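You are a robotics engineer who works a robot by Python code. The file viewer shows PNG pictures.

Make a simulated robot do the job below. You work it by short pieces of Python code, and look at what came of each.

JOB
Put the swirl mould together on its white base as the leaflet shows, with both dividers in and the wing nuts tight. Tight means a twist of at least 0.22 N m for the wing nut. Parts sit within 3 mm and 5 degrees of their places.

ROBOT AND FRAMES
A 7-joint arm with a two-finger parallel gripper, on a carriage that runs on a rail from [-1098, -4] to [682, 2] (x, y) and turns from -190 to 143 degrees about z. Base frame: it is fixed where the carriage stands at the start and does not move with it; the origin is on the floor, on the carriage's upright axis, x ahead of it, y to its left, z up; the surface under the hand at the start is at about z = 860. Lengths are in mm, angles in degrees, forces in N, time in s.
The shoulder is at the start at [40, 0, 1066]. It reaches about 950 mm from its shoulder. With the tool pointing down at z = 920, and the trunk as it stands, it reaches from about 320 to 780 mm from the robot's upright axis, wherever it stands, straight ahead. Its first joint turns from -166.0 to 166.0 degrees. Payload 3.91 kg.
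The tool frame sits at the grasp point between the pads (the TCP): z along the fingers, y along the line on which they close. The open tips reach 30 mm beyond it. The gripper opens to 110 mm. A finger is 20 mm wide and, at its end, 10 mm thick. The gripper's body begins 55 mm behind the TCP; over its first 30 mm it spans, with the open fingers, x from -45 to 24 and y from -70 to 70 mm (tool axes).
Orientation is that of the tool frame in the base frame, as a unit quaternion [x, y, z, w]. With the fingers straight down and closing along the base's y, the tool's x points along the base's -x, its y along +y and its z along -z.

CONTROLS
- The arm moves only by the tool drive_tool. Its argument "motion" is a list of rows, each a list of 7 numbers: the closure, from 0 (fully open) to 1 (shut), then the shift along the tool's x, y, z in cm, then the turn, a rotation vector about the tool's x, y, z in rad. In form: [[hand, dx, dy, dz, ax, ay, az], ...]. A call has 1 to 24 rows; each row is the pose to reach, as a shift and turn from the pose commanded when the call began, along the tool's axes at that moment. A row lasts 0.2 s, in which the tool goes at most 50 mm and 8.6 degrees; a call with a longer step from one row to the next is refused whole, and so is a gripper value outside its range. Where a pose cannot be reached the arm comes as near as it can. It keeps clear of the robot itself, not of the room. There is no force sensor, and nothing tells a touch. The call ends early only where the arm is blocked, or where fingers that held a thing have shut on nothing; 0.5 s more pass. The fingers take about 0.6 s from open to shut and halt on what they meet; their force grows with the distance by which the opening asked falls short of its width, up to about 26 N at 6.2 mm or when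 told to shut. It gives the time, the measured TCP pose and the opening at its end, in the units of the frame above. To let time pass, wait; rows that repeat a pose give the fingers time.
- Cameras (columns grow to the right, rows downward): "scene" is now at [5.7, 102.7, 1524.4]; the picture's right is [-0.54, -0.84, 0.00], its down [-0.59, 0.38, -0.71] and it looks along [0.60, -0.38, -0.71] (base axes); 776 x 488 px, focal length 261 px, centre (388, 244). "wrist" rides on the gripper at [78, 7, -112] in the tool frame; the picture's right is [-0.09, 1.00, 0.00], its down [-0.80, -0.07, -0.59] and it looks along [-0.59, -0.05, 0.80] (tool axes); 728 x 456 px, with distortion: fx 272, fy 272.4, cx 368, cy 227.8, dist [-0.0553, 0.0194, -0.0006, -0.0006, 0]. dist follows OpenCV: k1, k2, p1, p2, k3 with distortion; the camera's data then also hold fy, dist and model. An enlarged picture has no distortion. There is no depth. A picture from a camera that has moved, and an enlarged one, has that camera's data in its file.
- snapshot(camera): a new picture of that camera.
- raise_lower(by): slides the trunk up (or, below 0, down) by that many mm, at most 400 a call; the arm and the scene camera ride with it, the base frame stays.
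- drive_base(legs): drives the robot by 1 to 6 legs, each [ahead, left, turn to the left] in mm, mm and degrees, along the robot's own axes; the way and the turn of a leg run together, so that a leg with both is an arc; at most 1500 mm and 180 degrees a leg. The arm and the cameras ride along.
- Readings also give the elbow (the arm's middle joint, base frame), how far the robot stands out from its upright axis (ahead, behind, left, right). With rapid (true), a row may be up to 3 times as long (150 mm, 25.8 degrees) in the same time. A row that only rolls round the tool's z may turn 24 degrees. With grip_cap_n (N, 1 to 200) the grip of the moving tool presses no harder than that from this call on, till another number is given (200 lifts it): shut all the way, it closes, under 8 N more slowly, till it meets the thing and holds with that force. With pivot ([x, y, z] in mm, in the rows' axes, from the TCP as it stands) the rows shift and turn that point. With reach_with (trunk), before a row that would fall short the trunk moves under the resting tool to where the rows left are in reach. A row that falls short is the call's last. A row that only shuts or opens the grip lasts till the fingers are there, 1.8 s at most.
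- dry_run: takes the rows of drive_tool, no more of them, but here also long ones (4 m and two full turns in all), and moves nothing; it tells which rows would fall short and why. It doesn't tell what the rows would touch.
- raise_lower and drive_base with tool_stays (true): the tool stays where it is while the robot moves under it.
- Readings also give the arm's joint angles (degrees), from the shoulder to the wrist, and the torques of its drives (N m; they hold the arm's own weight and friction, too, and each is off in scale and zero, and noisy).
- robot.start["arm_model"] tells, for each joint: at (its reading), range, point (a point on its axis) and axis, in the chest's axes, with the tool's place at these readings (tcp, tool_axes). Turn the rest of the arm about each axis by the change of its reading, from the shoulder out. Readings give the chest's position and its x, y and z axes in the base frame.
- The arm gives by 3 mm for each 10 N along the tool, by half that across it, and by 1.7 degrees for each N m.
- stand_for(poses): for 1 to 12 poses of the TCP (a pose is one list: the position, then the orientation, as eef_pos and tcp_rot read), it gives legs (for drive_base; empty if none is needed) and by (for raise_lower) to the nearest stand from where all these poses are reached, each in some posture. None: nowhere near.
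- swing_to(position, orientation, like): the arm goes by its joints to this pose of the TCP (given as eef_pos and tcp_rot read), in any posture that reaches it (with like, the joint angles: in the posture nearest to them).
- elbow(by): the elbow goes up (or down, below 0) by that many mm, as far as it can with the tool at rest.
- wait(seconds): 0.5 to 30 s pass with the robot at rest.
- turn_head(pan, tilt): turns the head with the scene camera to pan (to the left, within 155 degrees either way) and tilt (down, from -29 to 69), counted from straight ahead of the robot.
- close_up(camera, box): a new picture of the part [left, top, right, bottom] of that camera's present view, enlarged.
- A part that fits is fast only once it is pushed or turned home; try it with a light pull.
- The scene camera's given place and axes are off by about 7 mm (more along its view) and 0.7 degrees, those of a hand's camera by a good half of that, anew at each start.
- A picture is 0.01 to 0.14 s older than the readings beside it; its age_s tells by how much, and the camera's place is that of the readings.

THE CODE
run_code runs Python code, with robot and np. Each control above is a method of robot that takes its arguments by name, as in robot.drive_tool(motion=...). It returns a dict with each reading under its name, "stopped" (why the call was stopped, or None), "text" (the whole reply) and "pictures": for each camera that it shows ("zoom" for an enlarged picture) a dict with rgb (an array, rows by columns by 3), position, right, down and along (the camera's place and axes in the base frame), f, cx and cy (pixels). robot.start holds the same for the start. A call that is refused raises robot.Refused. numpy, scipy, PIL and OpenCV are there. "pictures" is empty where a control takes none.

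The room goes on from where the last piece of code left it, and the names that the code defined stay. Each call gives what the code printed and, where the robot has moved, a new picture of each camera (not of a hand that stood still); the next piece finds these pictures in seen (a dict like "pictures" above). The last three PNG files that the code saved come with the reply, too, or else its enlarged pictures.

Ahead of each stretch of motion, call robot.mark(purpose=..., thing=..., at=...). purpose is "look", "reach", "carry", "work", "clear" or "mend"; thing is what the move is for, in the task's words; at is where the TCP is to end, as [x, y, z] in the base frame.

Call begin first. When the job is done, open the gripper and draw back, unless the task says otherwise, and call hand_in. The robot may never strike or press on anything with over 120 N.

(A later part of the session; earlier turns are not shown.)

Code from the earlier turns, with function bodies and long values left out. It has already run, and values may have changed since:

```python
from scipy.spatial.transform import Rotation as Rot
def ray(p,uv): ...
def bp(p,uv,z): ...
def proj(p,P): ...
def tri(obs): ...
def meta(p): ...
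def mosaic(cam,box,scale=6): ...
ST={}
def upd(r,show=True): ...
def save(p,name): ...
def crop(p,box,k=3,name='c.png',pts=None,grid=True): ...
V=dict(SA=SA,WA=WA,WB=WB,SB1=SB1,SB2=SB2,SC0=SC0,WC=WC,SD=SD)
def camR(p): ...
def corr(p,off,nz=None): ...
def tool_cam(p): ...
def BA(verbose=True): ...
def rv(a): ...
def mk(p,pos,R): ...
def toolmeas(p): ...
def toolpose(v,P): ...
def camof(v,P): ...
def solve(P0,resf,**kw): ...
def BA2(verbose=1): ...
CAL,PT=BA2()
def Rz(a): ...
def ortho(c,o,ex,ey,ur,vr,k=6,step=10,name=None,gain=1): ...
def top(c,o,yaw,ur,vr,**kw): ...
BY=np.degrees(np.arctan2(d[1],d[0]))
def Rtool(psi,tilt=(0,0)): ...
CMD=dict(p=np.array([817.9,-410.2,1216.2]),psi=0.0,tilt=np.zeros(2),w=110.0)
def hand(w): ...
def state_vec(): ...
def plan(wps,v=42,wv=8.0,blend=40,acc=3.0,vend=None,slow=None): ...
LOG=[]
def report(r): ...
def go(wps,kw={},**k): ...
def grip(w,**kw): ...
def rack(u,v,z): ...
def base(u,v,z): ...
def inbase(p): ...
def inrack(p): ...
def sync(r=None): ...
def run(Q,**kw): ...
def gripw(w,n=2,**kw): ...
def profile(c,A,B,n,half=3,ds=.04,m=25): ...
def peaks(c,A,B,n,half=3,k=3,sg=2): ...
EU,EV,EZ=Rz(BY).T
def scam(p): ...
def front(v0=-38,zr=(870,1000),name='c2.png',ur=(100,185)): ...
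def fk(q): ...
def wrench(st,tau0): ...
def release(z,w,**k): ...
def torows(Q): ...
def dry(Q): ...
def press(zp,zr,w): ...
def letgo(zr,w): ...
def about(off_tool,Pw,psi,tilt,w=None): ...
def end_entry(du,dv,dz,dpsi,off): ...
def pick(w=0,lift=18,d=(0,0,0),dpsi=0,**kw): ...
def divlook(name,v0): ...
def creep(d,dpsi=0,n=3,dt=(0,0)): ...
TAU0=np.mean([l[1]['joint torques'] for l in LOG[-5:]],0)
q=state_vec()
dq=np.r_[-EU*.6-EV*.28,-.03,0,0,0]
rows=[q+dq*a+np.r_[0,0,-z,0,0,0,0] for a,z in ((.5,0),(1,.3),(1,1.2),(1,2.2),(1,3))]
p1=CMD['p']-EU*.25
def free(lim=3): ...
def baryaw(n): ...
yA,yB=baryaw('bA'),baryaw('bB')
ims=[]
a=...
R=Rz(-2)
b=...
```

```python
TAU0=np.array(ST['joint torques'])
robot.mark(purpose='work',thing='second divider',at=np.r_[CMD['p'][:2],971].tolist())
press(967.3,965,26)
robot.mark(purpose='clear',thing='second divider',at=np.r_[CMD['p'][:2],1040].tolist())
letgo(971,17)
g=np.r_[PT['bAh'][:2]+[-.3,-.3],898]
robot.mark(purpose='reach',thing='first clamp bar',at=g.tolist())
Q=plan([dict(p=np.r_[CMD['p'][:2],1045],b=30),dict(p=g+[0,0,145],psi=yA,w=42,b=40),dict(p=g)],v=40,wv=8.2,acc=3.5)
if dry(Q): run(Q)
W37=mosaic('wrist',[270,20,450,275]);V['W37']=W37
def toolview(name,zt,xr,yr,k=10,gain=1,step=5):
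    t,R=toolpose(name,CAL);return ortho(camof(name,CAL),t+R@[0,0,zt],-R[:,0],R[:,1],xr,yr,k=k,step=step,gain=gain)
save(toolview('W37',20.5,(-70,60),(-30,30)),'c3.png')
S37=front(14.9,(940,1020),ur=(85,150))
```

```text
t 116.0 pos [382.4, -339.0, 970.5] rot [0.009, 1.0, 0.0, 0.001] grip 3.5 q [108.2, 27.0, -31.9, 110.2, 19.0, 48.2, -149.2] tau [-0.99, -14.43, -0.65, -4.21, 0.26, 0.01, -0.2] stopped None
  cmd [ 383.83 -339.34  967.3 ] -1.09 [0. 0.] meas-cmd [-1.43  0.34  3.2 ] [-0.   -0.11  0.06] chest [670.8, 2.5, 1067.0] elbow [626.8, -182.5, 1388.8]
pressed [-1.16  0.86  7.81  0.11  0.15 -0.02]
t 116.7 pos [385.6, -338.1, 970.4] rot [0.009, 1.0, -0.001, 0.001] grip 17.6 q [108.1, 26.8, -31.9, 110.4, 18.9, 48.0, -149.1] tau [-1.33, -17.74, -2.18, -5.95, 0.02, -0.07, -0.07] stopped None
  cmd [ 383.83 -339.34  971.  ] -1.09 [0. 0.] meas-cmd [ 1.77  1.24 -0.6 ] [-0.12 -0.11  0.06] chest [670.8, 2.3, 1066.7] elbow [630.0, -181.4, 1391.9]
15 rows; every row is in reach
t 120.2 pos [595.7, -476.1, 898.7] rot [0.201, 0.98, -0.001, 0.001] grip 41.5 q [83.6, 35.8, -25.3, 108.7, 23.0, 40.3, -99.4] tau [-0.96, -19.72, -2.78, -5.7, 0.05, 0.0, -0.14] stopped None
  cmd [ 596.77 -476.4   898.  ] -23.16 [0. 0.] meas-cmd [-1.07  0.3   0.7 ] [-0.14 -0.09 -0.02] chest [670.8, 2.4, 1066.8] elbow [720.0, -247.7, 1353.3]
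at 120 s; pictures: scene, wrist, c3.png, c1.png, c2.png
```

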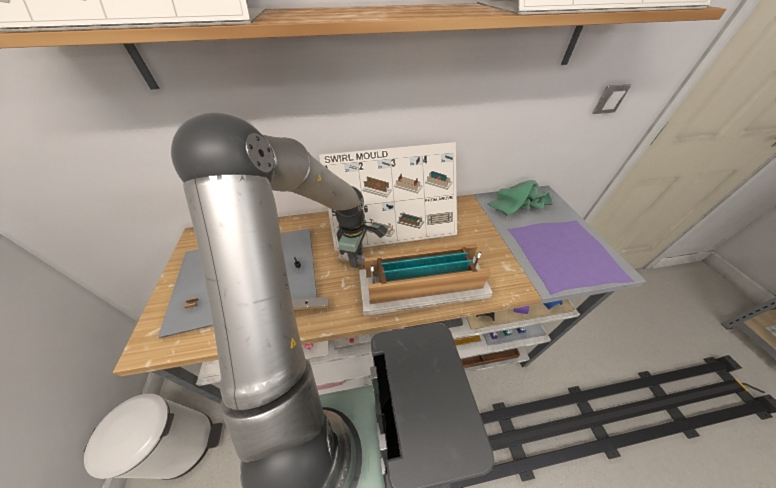

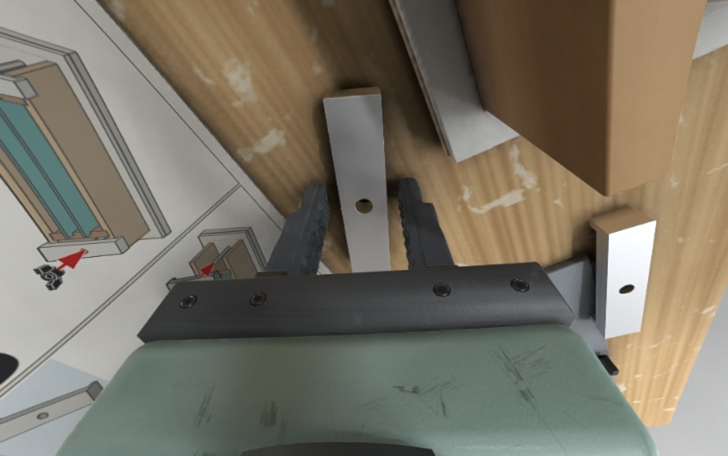

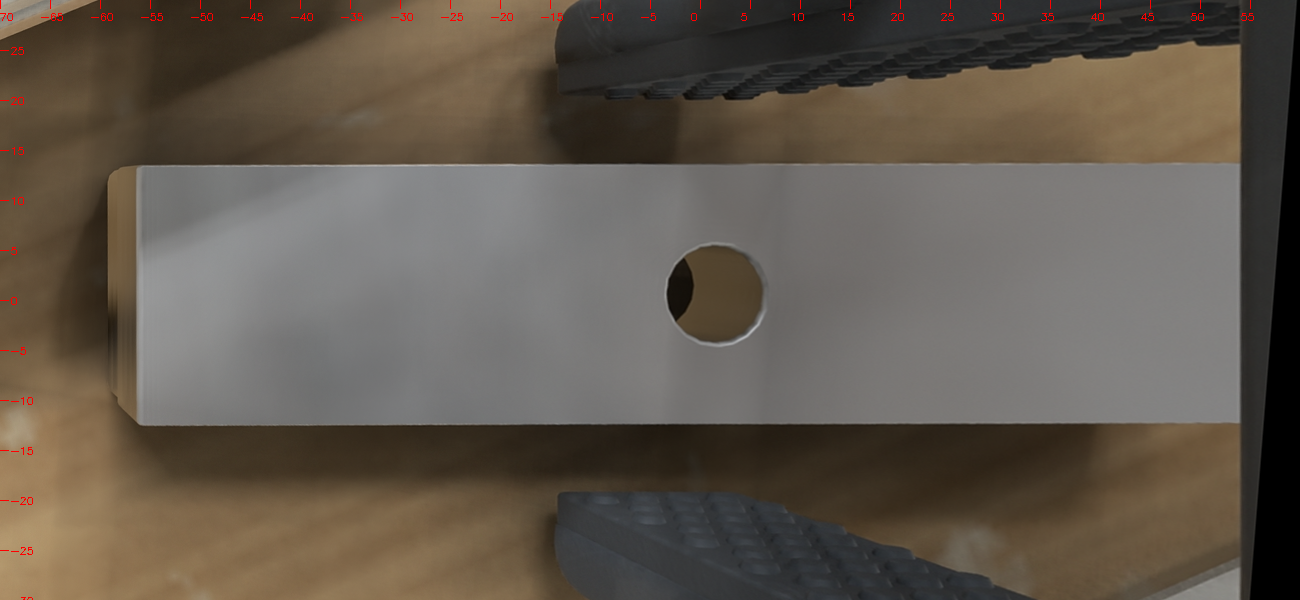

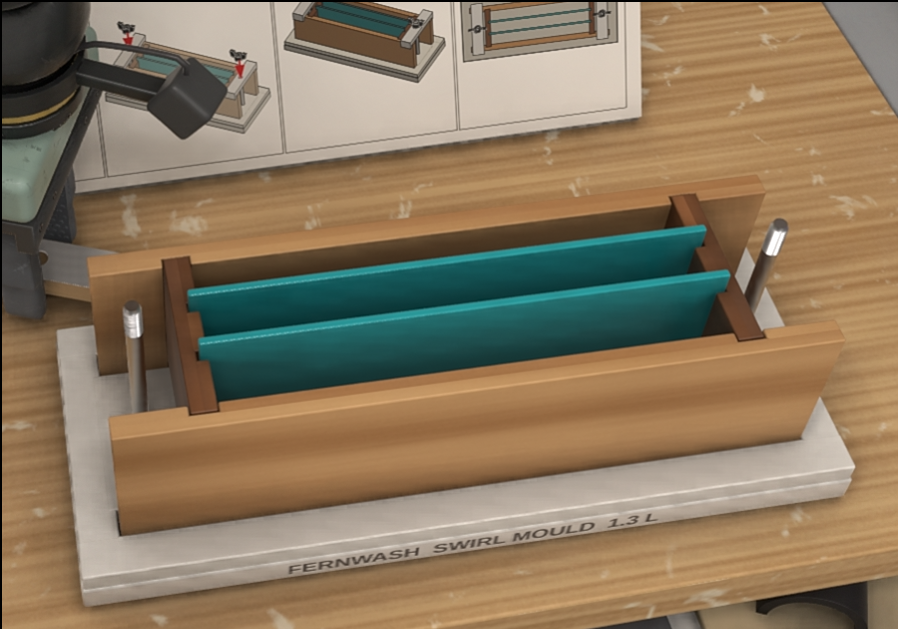

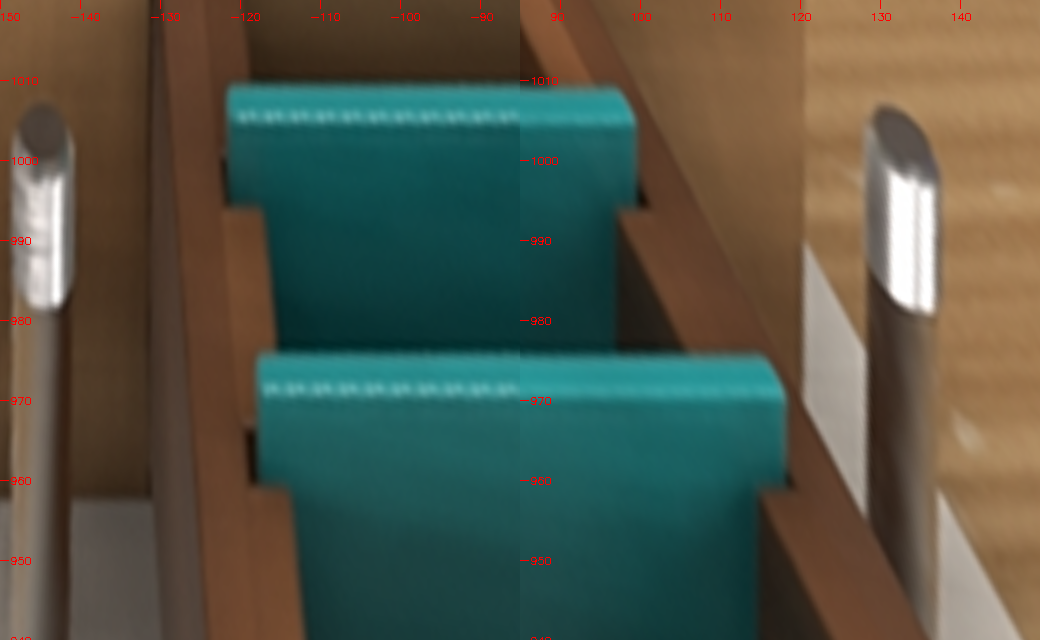

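```python
Rt_=Rtool(CMD['psi'],CMD['tilt'])
robot.mark(purpose='carry',thing='first clamp bar',at=base(144.9,-1.7,993).tolist())
pick(d=Rt_@[-1.5,.5,0],lift=18)
assert 23<ST['grip_width']<27
tgt=base(144.9,-1.7,1019.5)
Q=plan([dict(p=np.r_[CMD['p'][:2],1052],b=30),dict(p=base(144.9,-1.7,1052),psi=BY-90,b=14),dict(p=tgt)],v=36,wv=8,acc=4)
Q=np.vstack([Q,Q[-1:]])
if dry(Q): run(Q)
TAU0=np.array(ST['joint torques'])
def barlook(name,sg):
    W=mosaic('wrist',[230,20,490,275]);V[name]=W;c=camof(name,CAL);t,R=toolpose(name,CAL)
    print('cam',inbase(c['position']),'tool',inbase(t))
    ur=(105,175) if sg>0 else (-175,-105)
    a=top(c,base(0,0,960.2),BY,ur,(-62,62),k=9,step=5);b=top(c,base(0,0,t[2]-20.5),BY,ur,(-62,62),k=9,step=5)
    save(np.hstack([a,b]),'c3.png')
    S=mosaic('scene',[320,225,449,306] if sg>0 else [410,215,539,296]);save(S,'c1.png');return S
S38=barlook('W38',1)
```

```text
t 122.5 pos [597.7, -476.3, 917.7] rot [0.201, 0.98, -0.001, 0.001] grip 25.3 q [82.6, 33.7, -26.4, 108.5, 21.6, 42.5, -98.1] tau [-1.2, -19.52, -2.59, -6.09, -0.05, 0.06, -0.09] stopped None
  cmd [ 598.35 -476.53  916.  ] -23.16 [0. 0.] meas-cmd [-0.65  0.23  1.7 ] [-0.14 -0.09 -0.02] chest [670.7, 2.3, 1066.8] elbow [725.8, -237.6, 1361.7]
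18 rows; every row is in reach
t 126.4 pos [559.7, -353.5, 1019.9] rot [0.713, 0.701, 0.0, 0.003] grip 25.3 q [69.9, 11.9, -47.5, 123.5, 12.0, 48.9, -33.7] tau [-1.0, -11.06, -1.91, -6.78, -0.01, -0.05, -0.17] stopped None
  cmd [ 559.83 -355.29 1019.5 ] -91.01 [0. 0.] meas-cmd [-0.13  1.79  0.4 ] [-0.25 -0.24  0.04] chest [670.7, 2.4, 1066.8] elbow [719.9, -105.0, 1433.2]
cam [ 154.81   80.27 1129.87] tool [ 144.67   -0.04 1019.7 ]
at 126 s; pictures: scene, wrist, c3.png, c1.png
```

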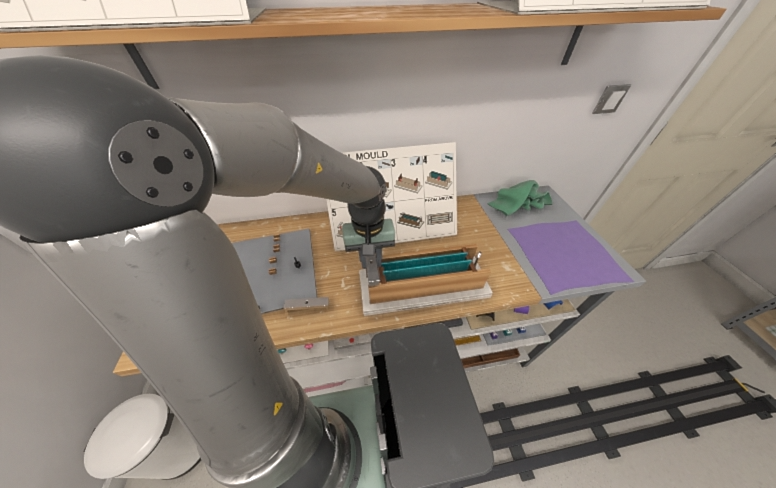

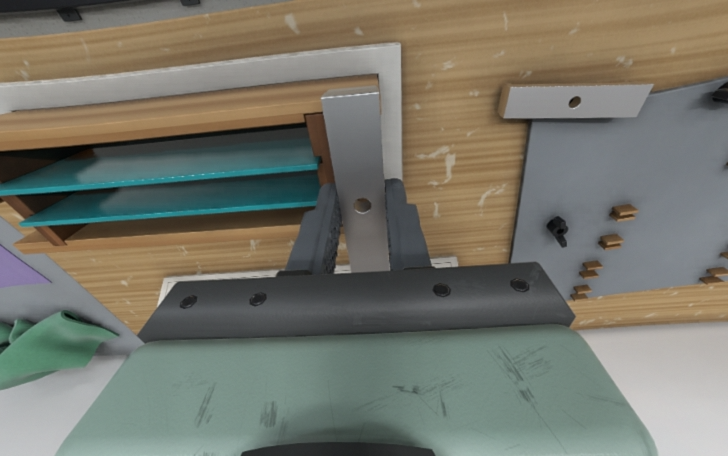

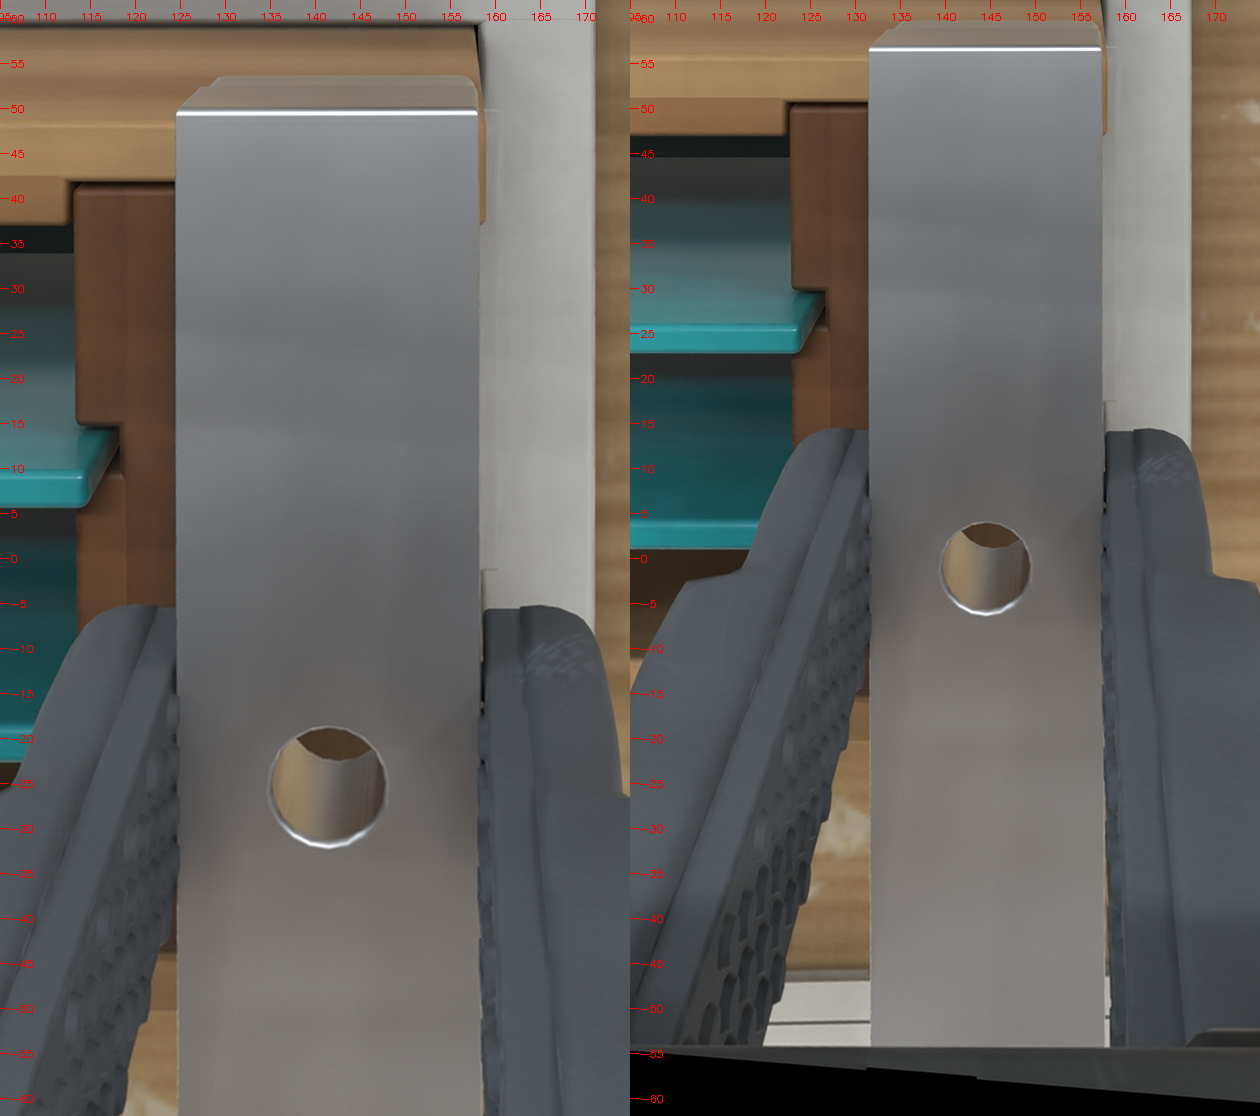

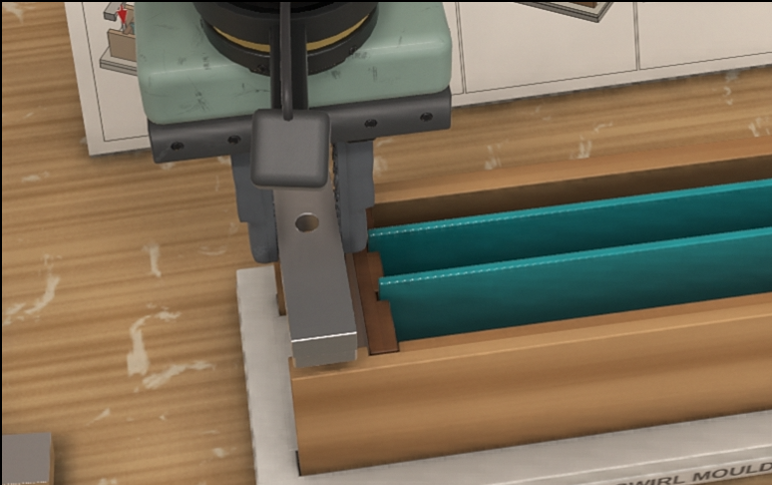

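```python
p1=CMD['p']-EU*.35
go([dict(p=p1+[0,0,-1.5],b=.7),dict(p=p1+[0,0,-7])],v=3,acc=1.5)
if free(): go([dict(p=p1+[0,0,-17.7])],v=4,acc=1.5);free()
S39=barlook('W39',1)
```

```text
t 127.4 pos [559.1, -353.9, 1013.7] rot [0.713, 0.702, -0.001, 0.002] grip 25.3 q [70.3, 12.7, -47.1, 123.9, 12.8, 47.9, -34.5] tau [-2.15, -11.19, -0.78, -6.12, 0.29, 0.21, -0.04] stopped None
  cmd [ 559.48 -355.28 1012.5 ] -91.01 [0. 0.] meas-cmd [-0.38  1.38  1.2 ] [-0.24 -0.08  0.12] chest [670.6, 2.2, 1066.8] elbow [720.9, -107.0, 1431.6]
wrench [-4.14 -1.15 -0.23  0.19 -0.46  0.13]
t 128.7 pos [558.6, -355.0, 1001.4] rot [0.713, 0.702, 0.0, 0.003] grip 25.3 q [71.4, 14.2, -46.4, 124.5, 14.6, 46.3, -36.2] tau [-0.17, -11.09, -1.44, -6.41, 0.14, -0.09, -0.21] stopped None
  cmd [ 559.48 -355.28 1001.8 ] -91.01 [0. 0.] meas-cmd [-0.88  0.28 -0.4 ] [-0.25 -0.24  0.12] chest [670.8, 2.3, 1066.8] elbow [719.7, -118.0, 1428.5]
wrench [ 0.73 -0.49  1.38  0.29  0.33 -0.05]
cam [ 153.76   79.82 1111.07] tool [ 143.73   -0.51 1000.9 ]
at 129 s; pictures: scene, wrist, c3.png, c1.png
```

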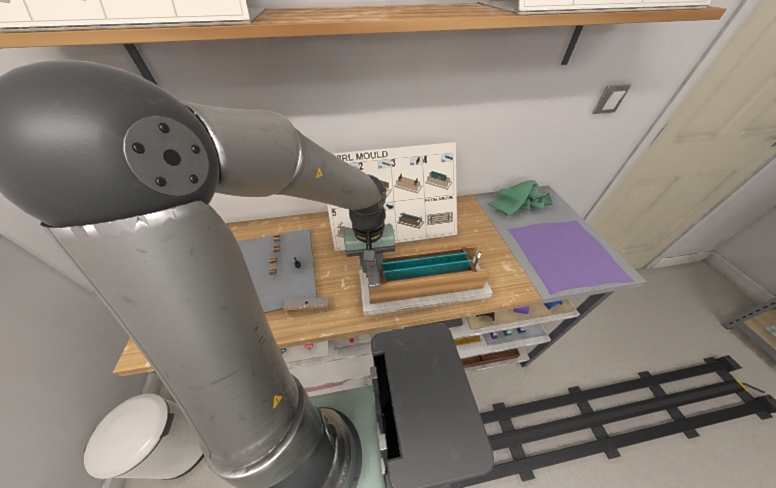

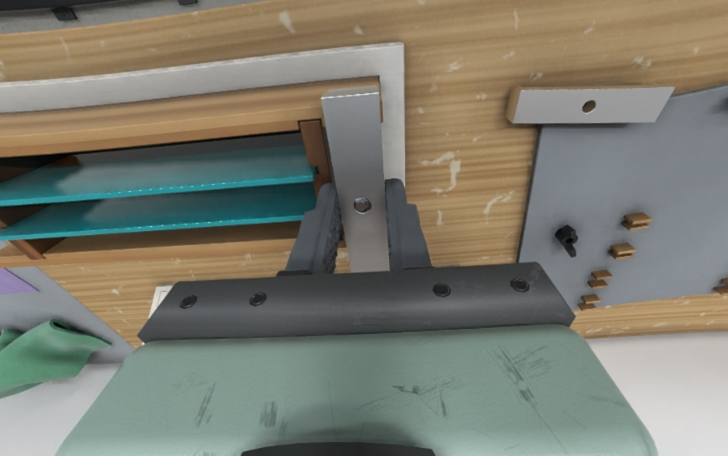

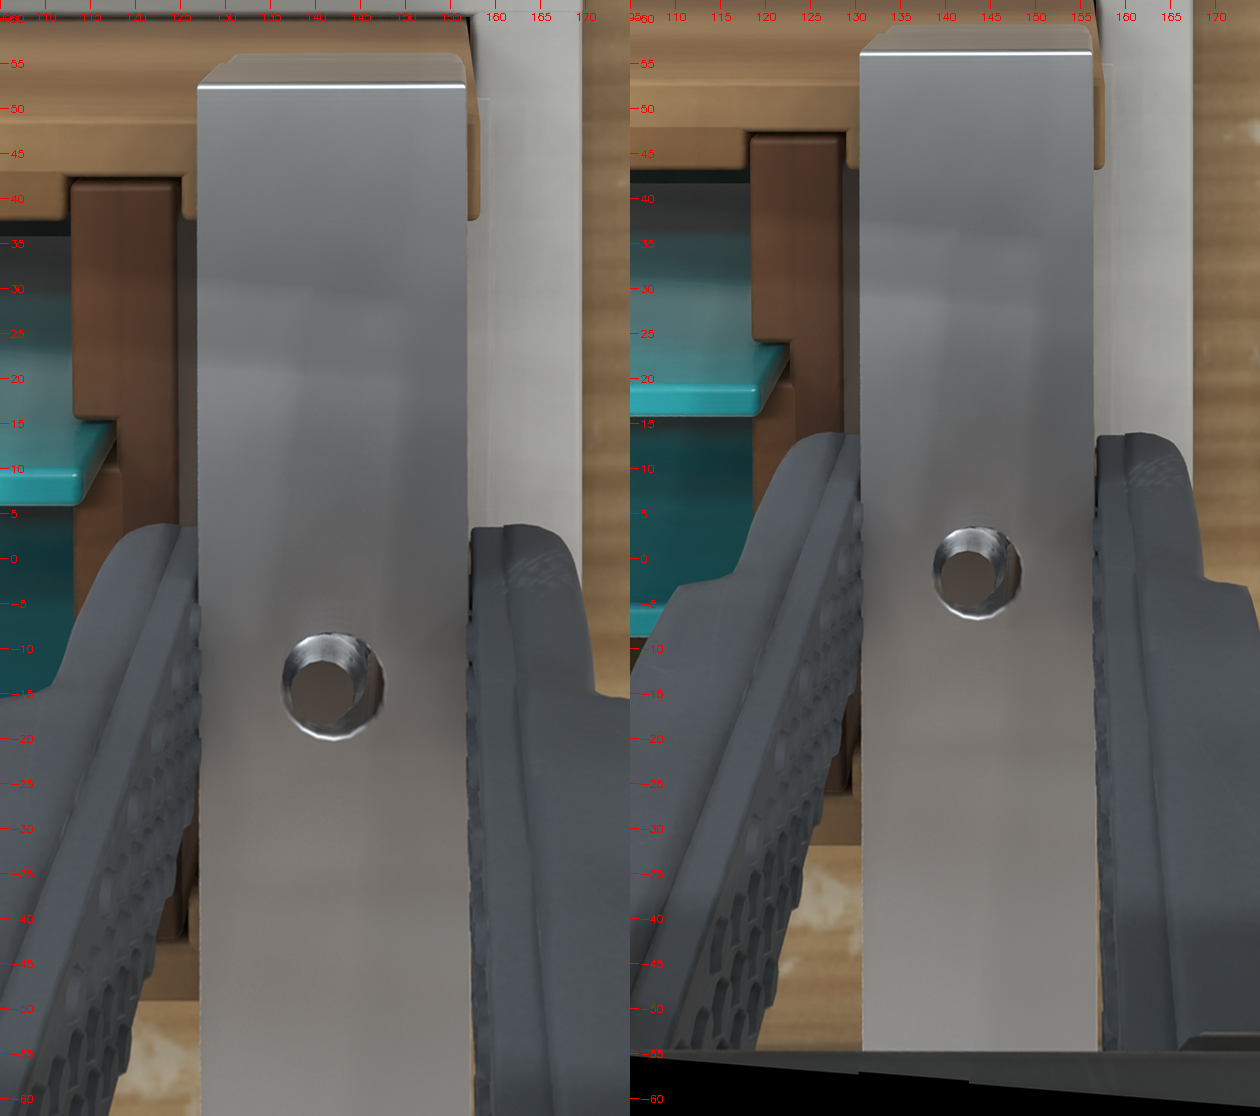

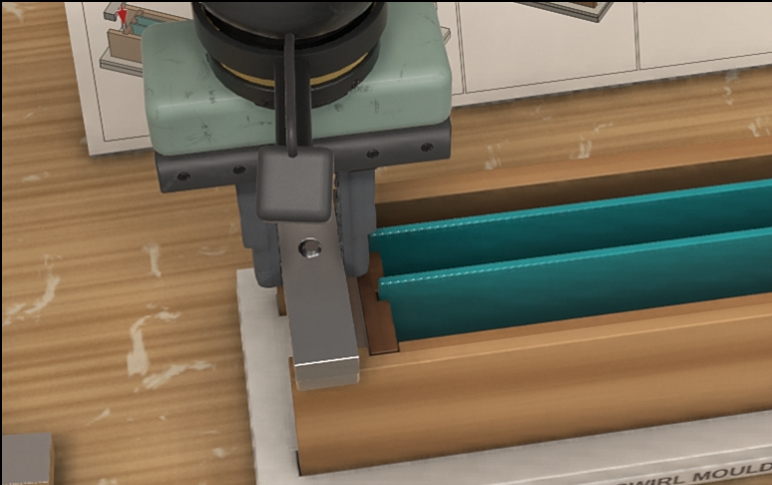

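```python
TAU0=np.array(ST['joint torques'])
p1=CMD['p']-EU*.6+EV*.35
go([dict(p=p1+[0,0,-1.2],b=.6),dict(p=p1+[0,0,-6])],v=2.5,acc=1.5)
if free():
    robot.mark(purpose='work',thing='first clamp bar',at=np.r_[CMD['p'][:2],992].tolist())
    press(989,0,0)
S40=barlook('W40',1)
ortho(scam(S40),base(0,57.7,0),-EU,EZ,(-185,-100),(935,985),k=10,step=5,name='c2.png')
```

```text
t 129.7 pos [558.7, -353.6, 996.7] rot [0.713, 0.702, 0.0, 0.002] grip 25.3 q [71.8, 14.7, -46.2, 125.0, 15.2, 45.6, -36.8] tau [-0.06, -12.23, -1.88, -6.78, 0.03, 0.13, -0.14] stopped None
  cmd [ 558.89 -354.92  995.8 ] -91.01 [0. 0.] meas-cmd [-0.19  1.32  0.9 ] [-0.16 -0.16  0.12] chest [670.7, 2.2, 1066.8] elbow [721.2, -121.6, 1425.7]
wrench [-0.7  -2.04 -4.18  0.1  -0.19  0.07]
t 130.5 pos [557.4, -355.6, 991.6] rot [0.713, 0.701, -0.003, 0.002] grip 25.3 q [72.3, 15.5, -45.8, 125.1, 16.0, 44.8, -37.5] tau [-1.0, -10.76, -2.04, -4.33, -0.1, 0.07, -0.05] stopped None
  cmd [ 558.89 -354.92  989.  ] -91.01 [0. 0.] meas-cmd [-1.49 -0.68  2.6 ] [-0.4   0.08  0.04] chest [670.9, 2.4, 1066.9] elbow [725.8, -130.4, 1422.5]
pressed [-3.44 -5.48  1.    0.68 -1.    0.17]
cam [ 153.93   79.71 1101.56] tool [143.16  -0.92 991.68]
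at 131 s; pictures: scene, wrist, c3.png, c1.png, c2.png
```

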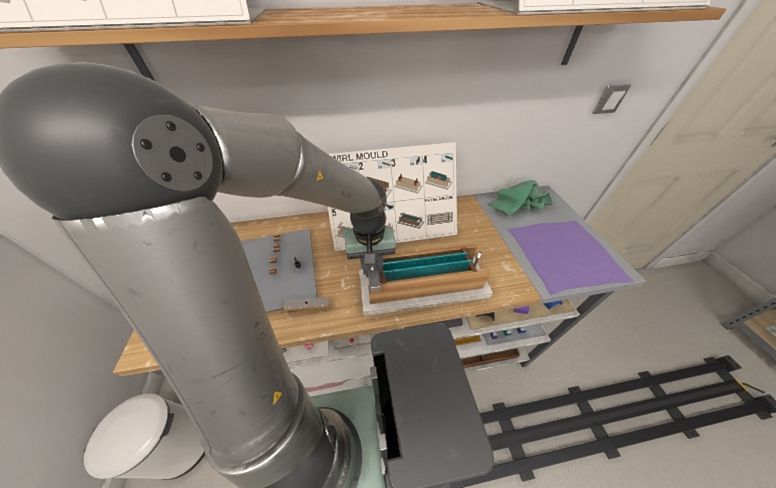

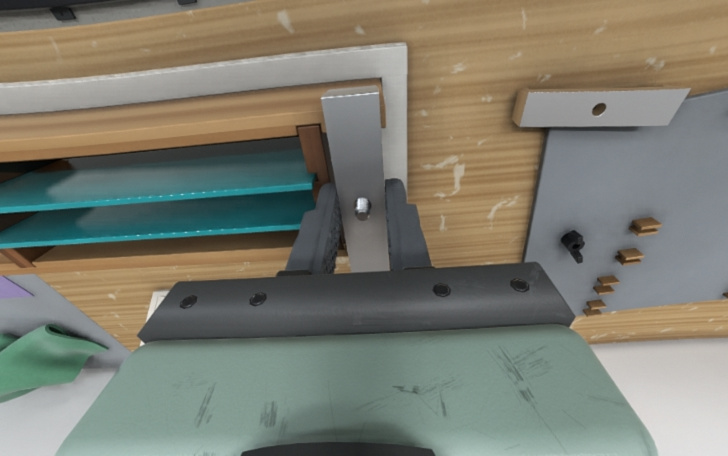

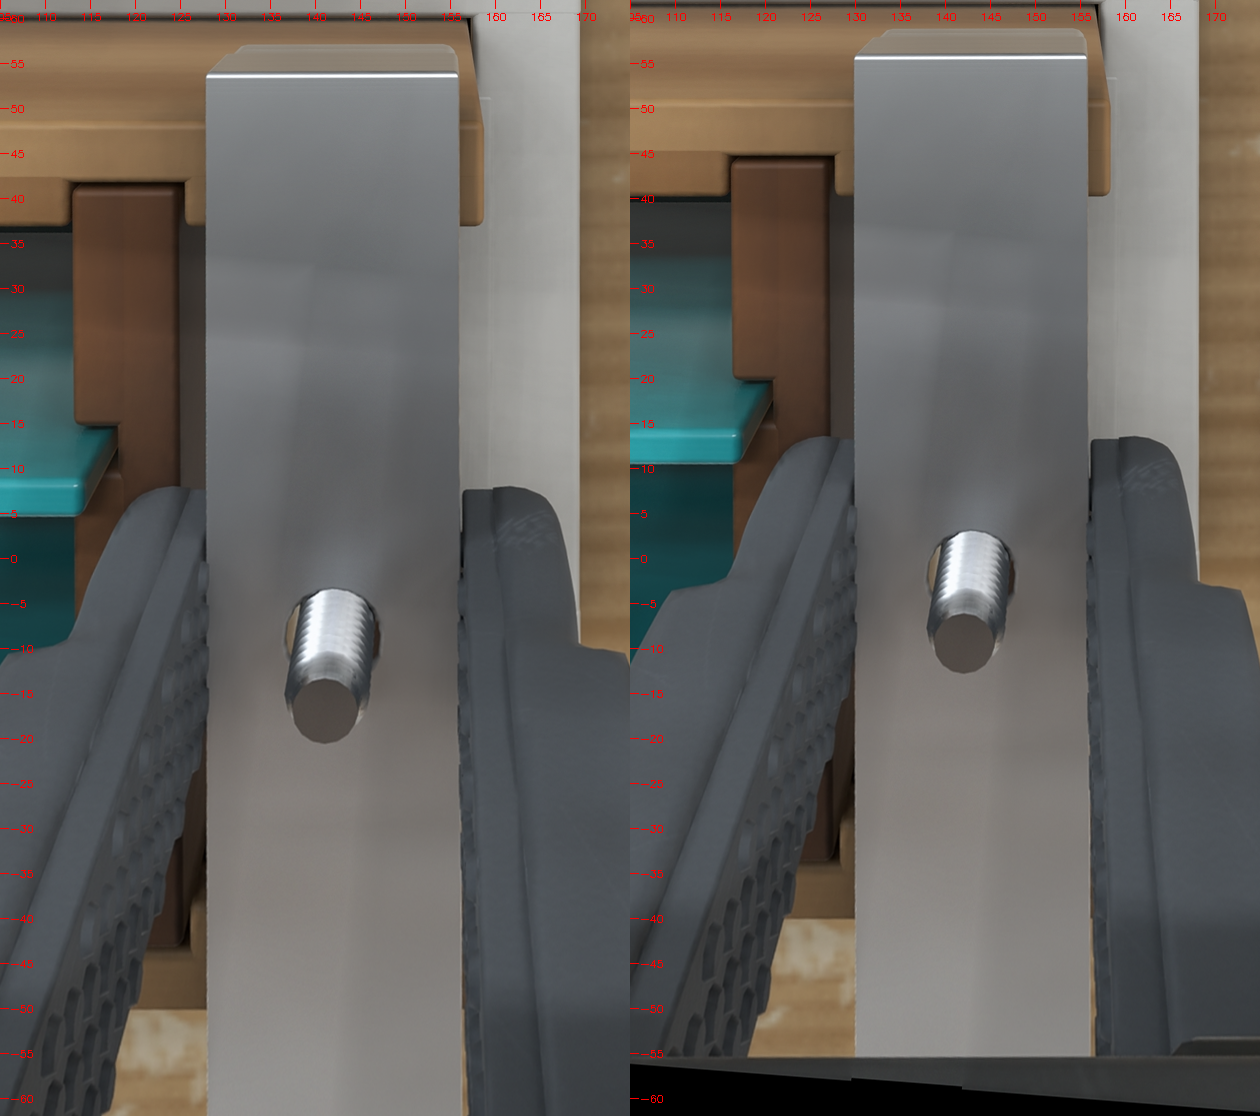

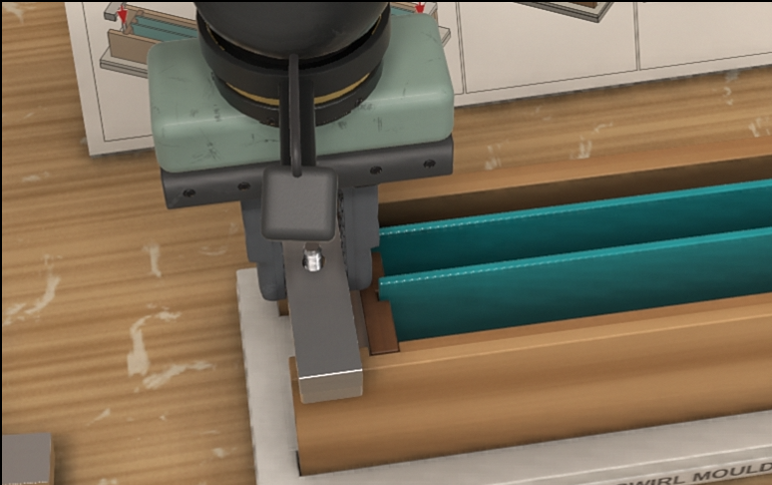

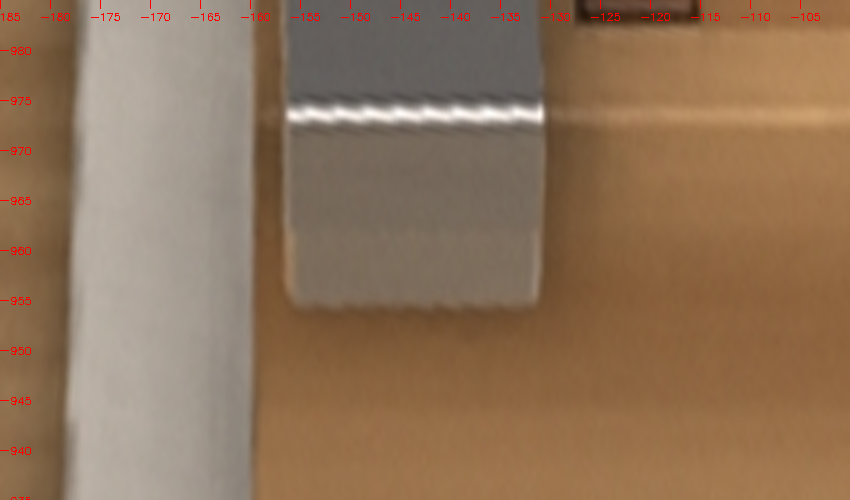

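```python
ROD_HI=CMD['p'].copy()
robot.mark(purpose='clear',thing='first clamp bar',at=np.r_[CMD['p'][:2],1040].tolist())
letgo(991.5,31)
Rb=Rz(yB);tl=-4*Rb[:2,1];nb=rv(np.r_[tl,0])@EZ
g=PT['bBh']+nb*20.3+[.7,-.2,0]
robot.mark(purpose='reach',thing='second clamp bar',at=g.tolist())
Q=plan([dict(p=np.r_[CMD['p'][:2],1045],b=22),dict(p=g+nb*110,psi=yB,tilt=tl,w=42,b=40),dict(p=g)],v=40,wv=8.2,acc=3.5)
if dry(Q): run(Q)
W41=mosaic('wrist',[270,20,450,275]);V['W41']=W41
save(toolview('W41',20.5,(-70,60),(-30,30)),'c3.png')
t,R=toolpose('W41',CAL);c=camof('W41',CAL)
for x in (48,-45): print(x,[peaks(c,t+R@[x-4,y,20.5],t+R@[x+4,y,20.5],R[:,1],k=1) for y in(-13,13)])
S41=mosaic('scene',[350,215,500,320]);save(S41,'c1.png')
```

```text
t 131.3 pos [558.5, -354.0, 992.7] rot [0.713, 0.701, -0.003, 0.002] grip 30.9 q [72.1, 15.2, -45.9, 125.3, 15.7, 44.8, -37.3] tau [-0.35, -11.13, -1.37, -6.43, 0.04, 0.09, -0.23] stopped None
  cmd [ 558.89 -354.92  991.5 ] -91.01 [0. 0.] meas-cmd [-0.39  0.92  1.2 ] [-0.4   0.08  0.04] chest [670.8, 2.3, 1066.8] elbow [724.0, -126.3, 1426.3]
18 rows; every row is in reach
t 135.3 pos [744.7, -340.5, 902.5] rot [0.03, 0.999, 0.0, 0.034] grip 41.6 q [64.8, 19.7, -24.0, 136.4, 26.2, 27.7, -107.7] tau [-1.04, -14.13, -1.39, -3.9, 0.04, -0.04, -0.14] stopped None
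  cmd [ 744.31 -340.7   901.84] -3.35 [-0.23 -3.99] meas-cmd [0.39 0.2  0.66] [ 0.12  0.1  -0.09] chest [670.8, 2.3, 1066.8] elbow [763.8, -149.0, 1413.5]
48 [[(0.33, 629)], [(0.28, 753)]]
-45 [[(0.43, 271)], [(0.43, 349)]]
at 135 s; pictures: scene, wrist, c3.png, c1.png
```

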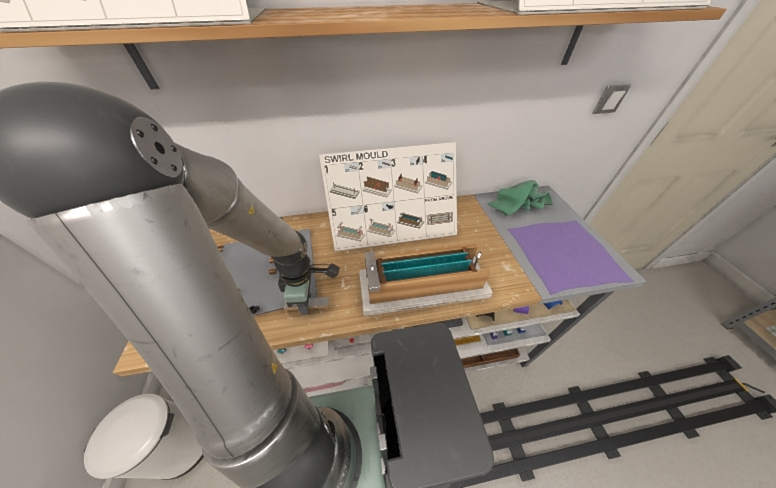

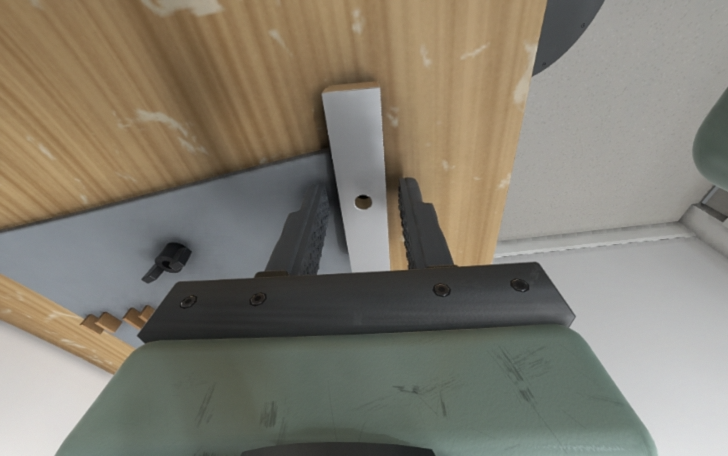

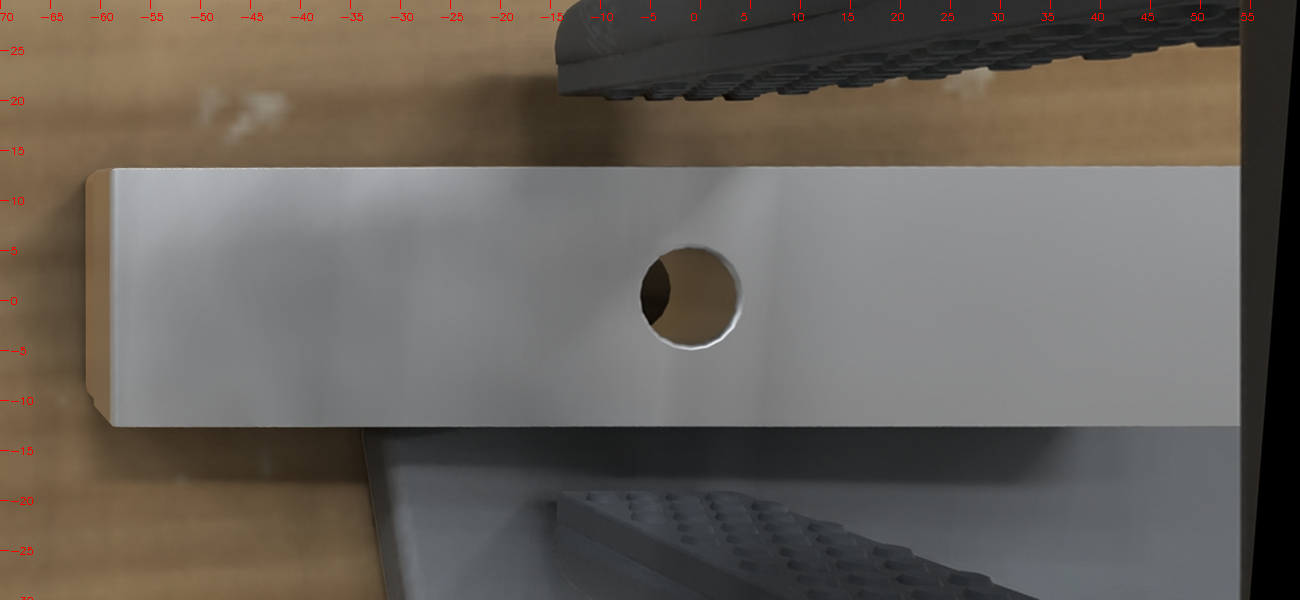

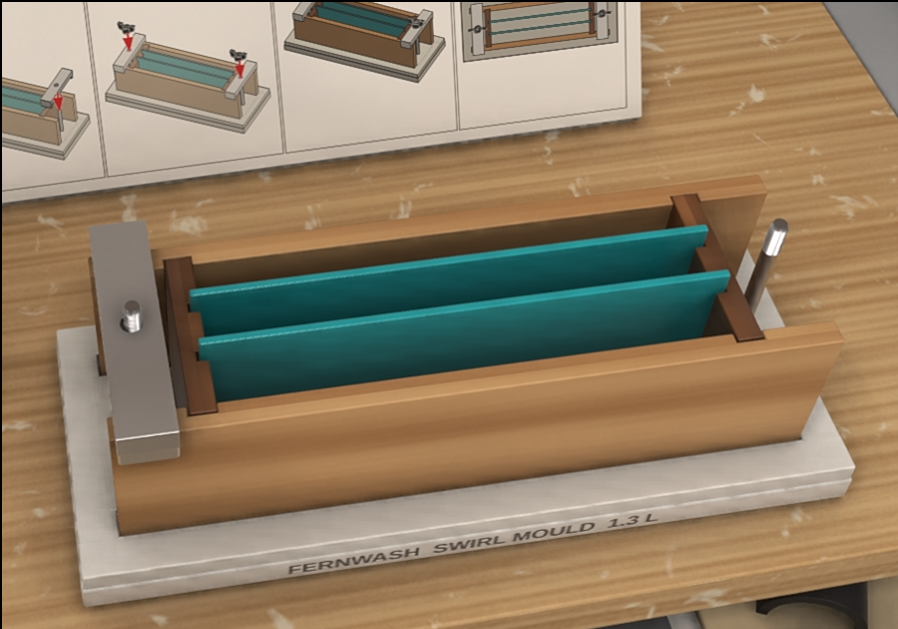

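```python
Rt_=Rtool(CMD['psi'],CMD['tilt'])
robot.mark(purpose='carry',thing='second clamp bar',at=base(-144.2,-2.3,992).tolist())
pick(d=Rt_@[1.1,.3,0],lift=18)
assert 23<ST['grip_width']<27
tgt=base(-144.2,-2.3,1019)
Q=plan([dict(p=np.r_[CMD['p'][:2],1055],psi=-20,tilt=[0,0],b=60),dict(p=base(-144.2,-2.3,1055),psi=BY-90,b=16),dict(p=tgt)],v=42,wv=8,acc=4)
Q=np.vstack([Q,Q[-1:]])
if dry(Q): run(Q)
TAU0=np.array(ST['joint torques'])
S42=barlook('W42',-1)
```

```text
t 137.6 pos [743.8, -340.3, 922.2] rot [0.03, 0.999, 0.0, 0.034] grip 25.3 q [63.0, 16.8, -26.2, 136.1, 22.8, 30.4, -104.6] tau [-1.06, -12.47, -1.1, -5.55, 0.06, 0.06, -0.14] stopped None
  cmd [ 743.24 -340.33  919.76] -3.35 [-0.23 -3.99] meas-cmd [0.56 0.03 2.44] [ 0.12  0.1  -0.09] chest [670.7, 2.3, 1066.8] elbow [762.3, -131.8, 1421.4]
20 rows; every row is in reach
t 141.7 pos [273.2, -351.9, 1019.2] rot [0.713, 0.702, 0.001, 0.0] grip 25.3 q [108.0, 41.2, -50.8, 88.2, 33.7, 66.9, -74.5] tau [-1.24, -21.7, -5.39, -6.84, -0.03, 0.02, -0.18] stopped None
  cmd [ 270.76 -350.79 1019.  ] -91.01 [0. 0.] meas-cmd [ 2.44 -1.11  0.2 ] [ 0.08 -0.08  0.12] chest [670.7, 2.2, 1066.1] elbow [598.3, -244.5, 1335.6]
cam [-131.29   77.22 1129.03] tool [-141.64   -2.48 1018.44]
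at 142 s; pictures: scene, wrist, c3.png, c1.png
```

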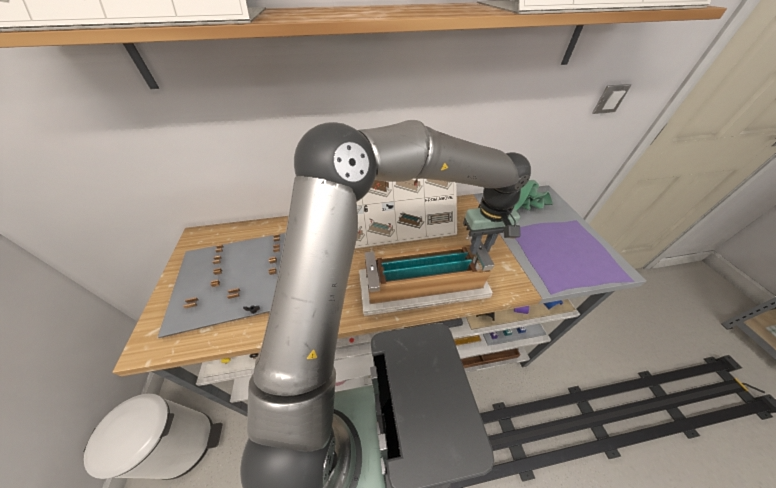

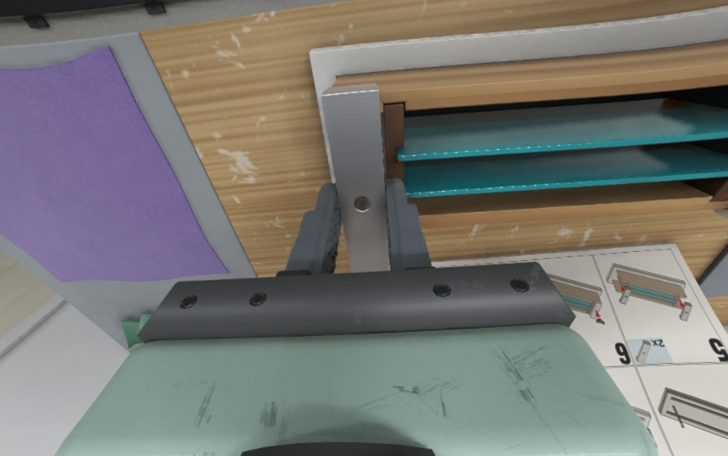

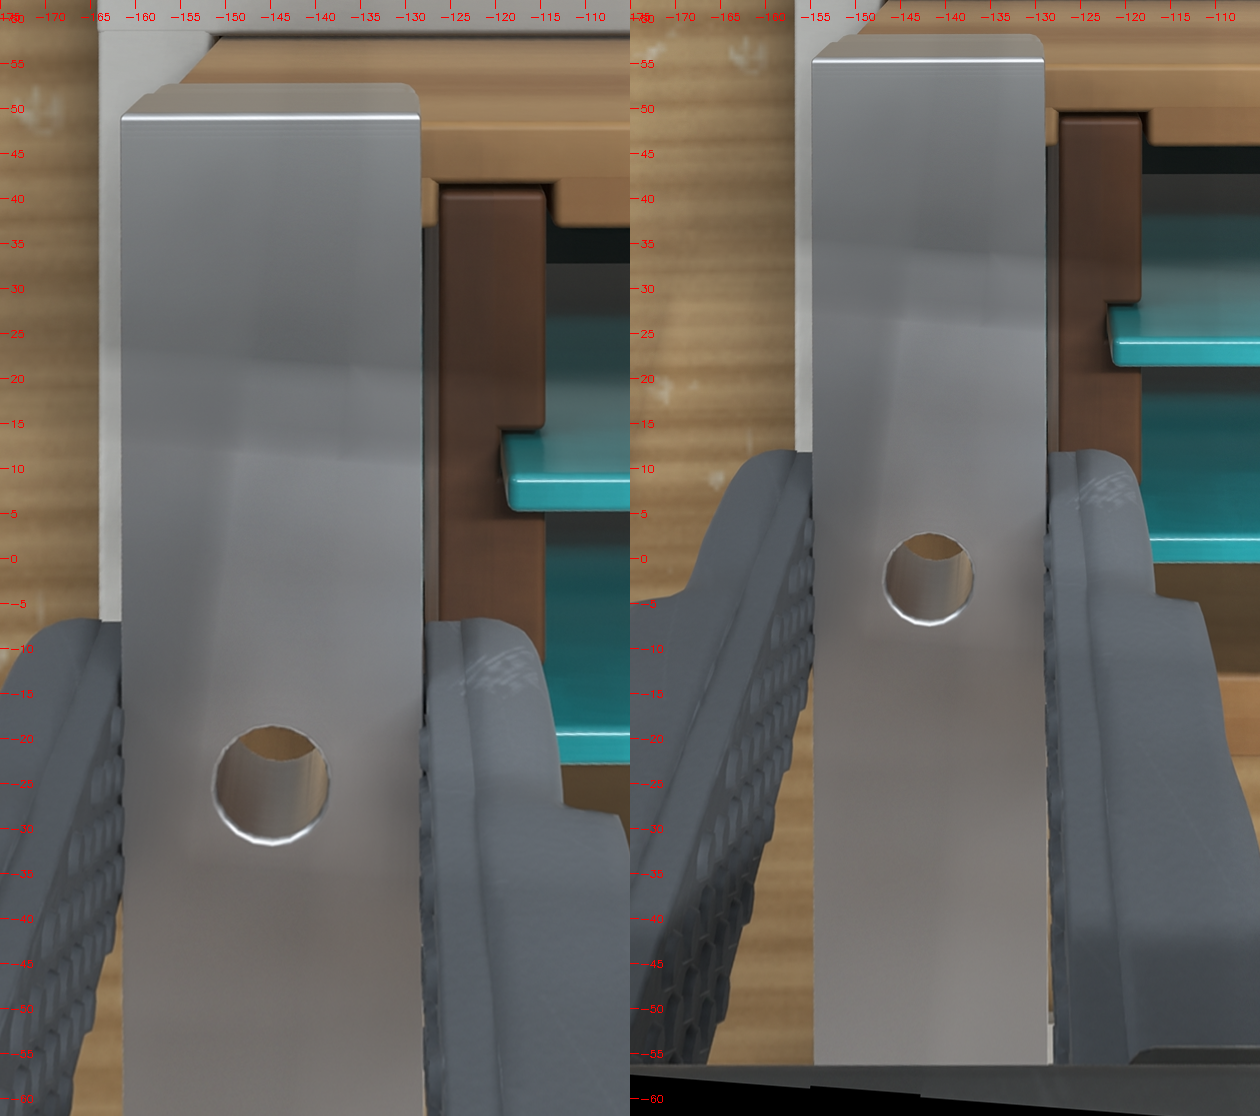

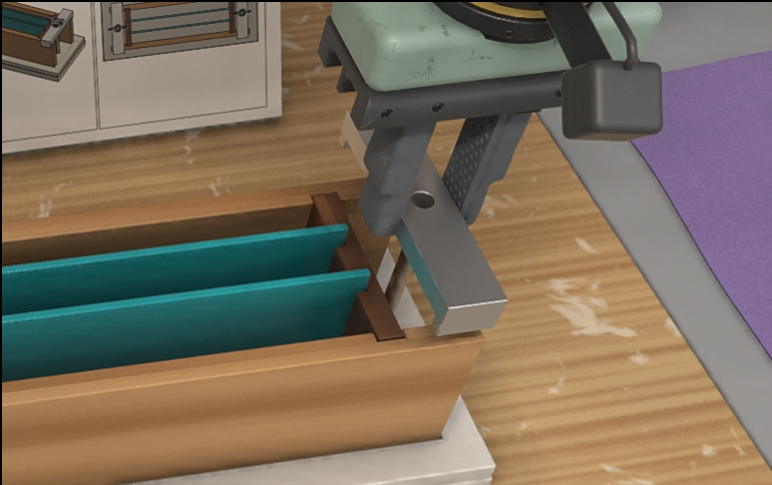

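```python
p1=CMD['p']-EU*1.6+EV*.7
go([dict(p=p1+[0,0,-.8],b=.7),dict(p=p1+[0,0,-7])],v=2.2,acc=1.5)
if free(): go([dict(p=p1+[0,0,-18])],v=4,acc=1.5);free()
S43=barlook('W43',-1)
```

```text
t 143.2 pos [270.4, -348.7, 1012.7] rot [0.713, 0.702, 0.001, 0.0] grip 25.3 q [108.6, 41.6, -50.4, 88.4, 34.0, 66.3, -74.9] tau [-0.56, -21.19, -5.26, -6.94, -0.01, 0.13, -0.12] stopped None
  cmd [ 269.18 -350.06 1012.  ] -91.01 [0. 0.] meas-cmd [1.22 1.36 0.7 ] [ 0.08 -0.08  0.12] chest [670.7, 2.2, 1066.1] elbow [594.3, -242.4, 1332.1]
wrench [ 2.68  1.    0.43 -0.23  0.65  0.06]
t 144.3 pos [269.8, -349.7, 1001.4] rot [0.713, 0.702, 0.001, 0.0] grip 25.3 q [108.9, 42.3, -49.8, 89.0, 34.6, 65.0, -75.4] tau [-0.15, -20.83, -5.11, -6.86, 0.05, -0.06, -0.16] stopped None
  cmd [ 269.18 -350.06 1001.  ] -91.01 [0. 0.] meas-cmd [0.62 0.36 0.4 ] [ 0.08 -0.08  0.12] chest [670.8, 2.2, 1066.1] elbow [596.5, -245.3, 1330.1]
wrench [ 3.7   0.97  1.6  -0.1   0.7   0.01]
cam [-134.92   78.86 1111.38] tool [-145.26   -0.84 1000.79]
at 144 s; pictures: scene, wrist, c3.png, c1.png
```

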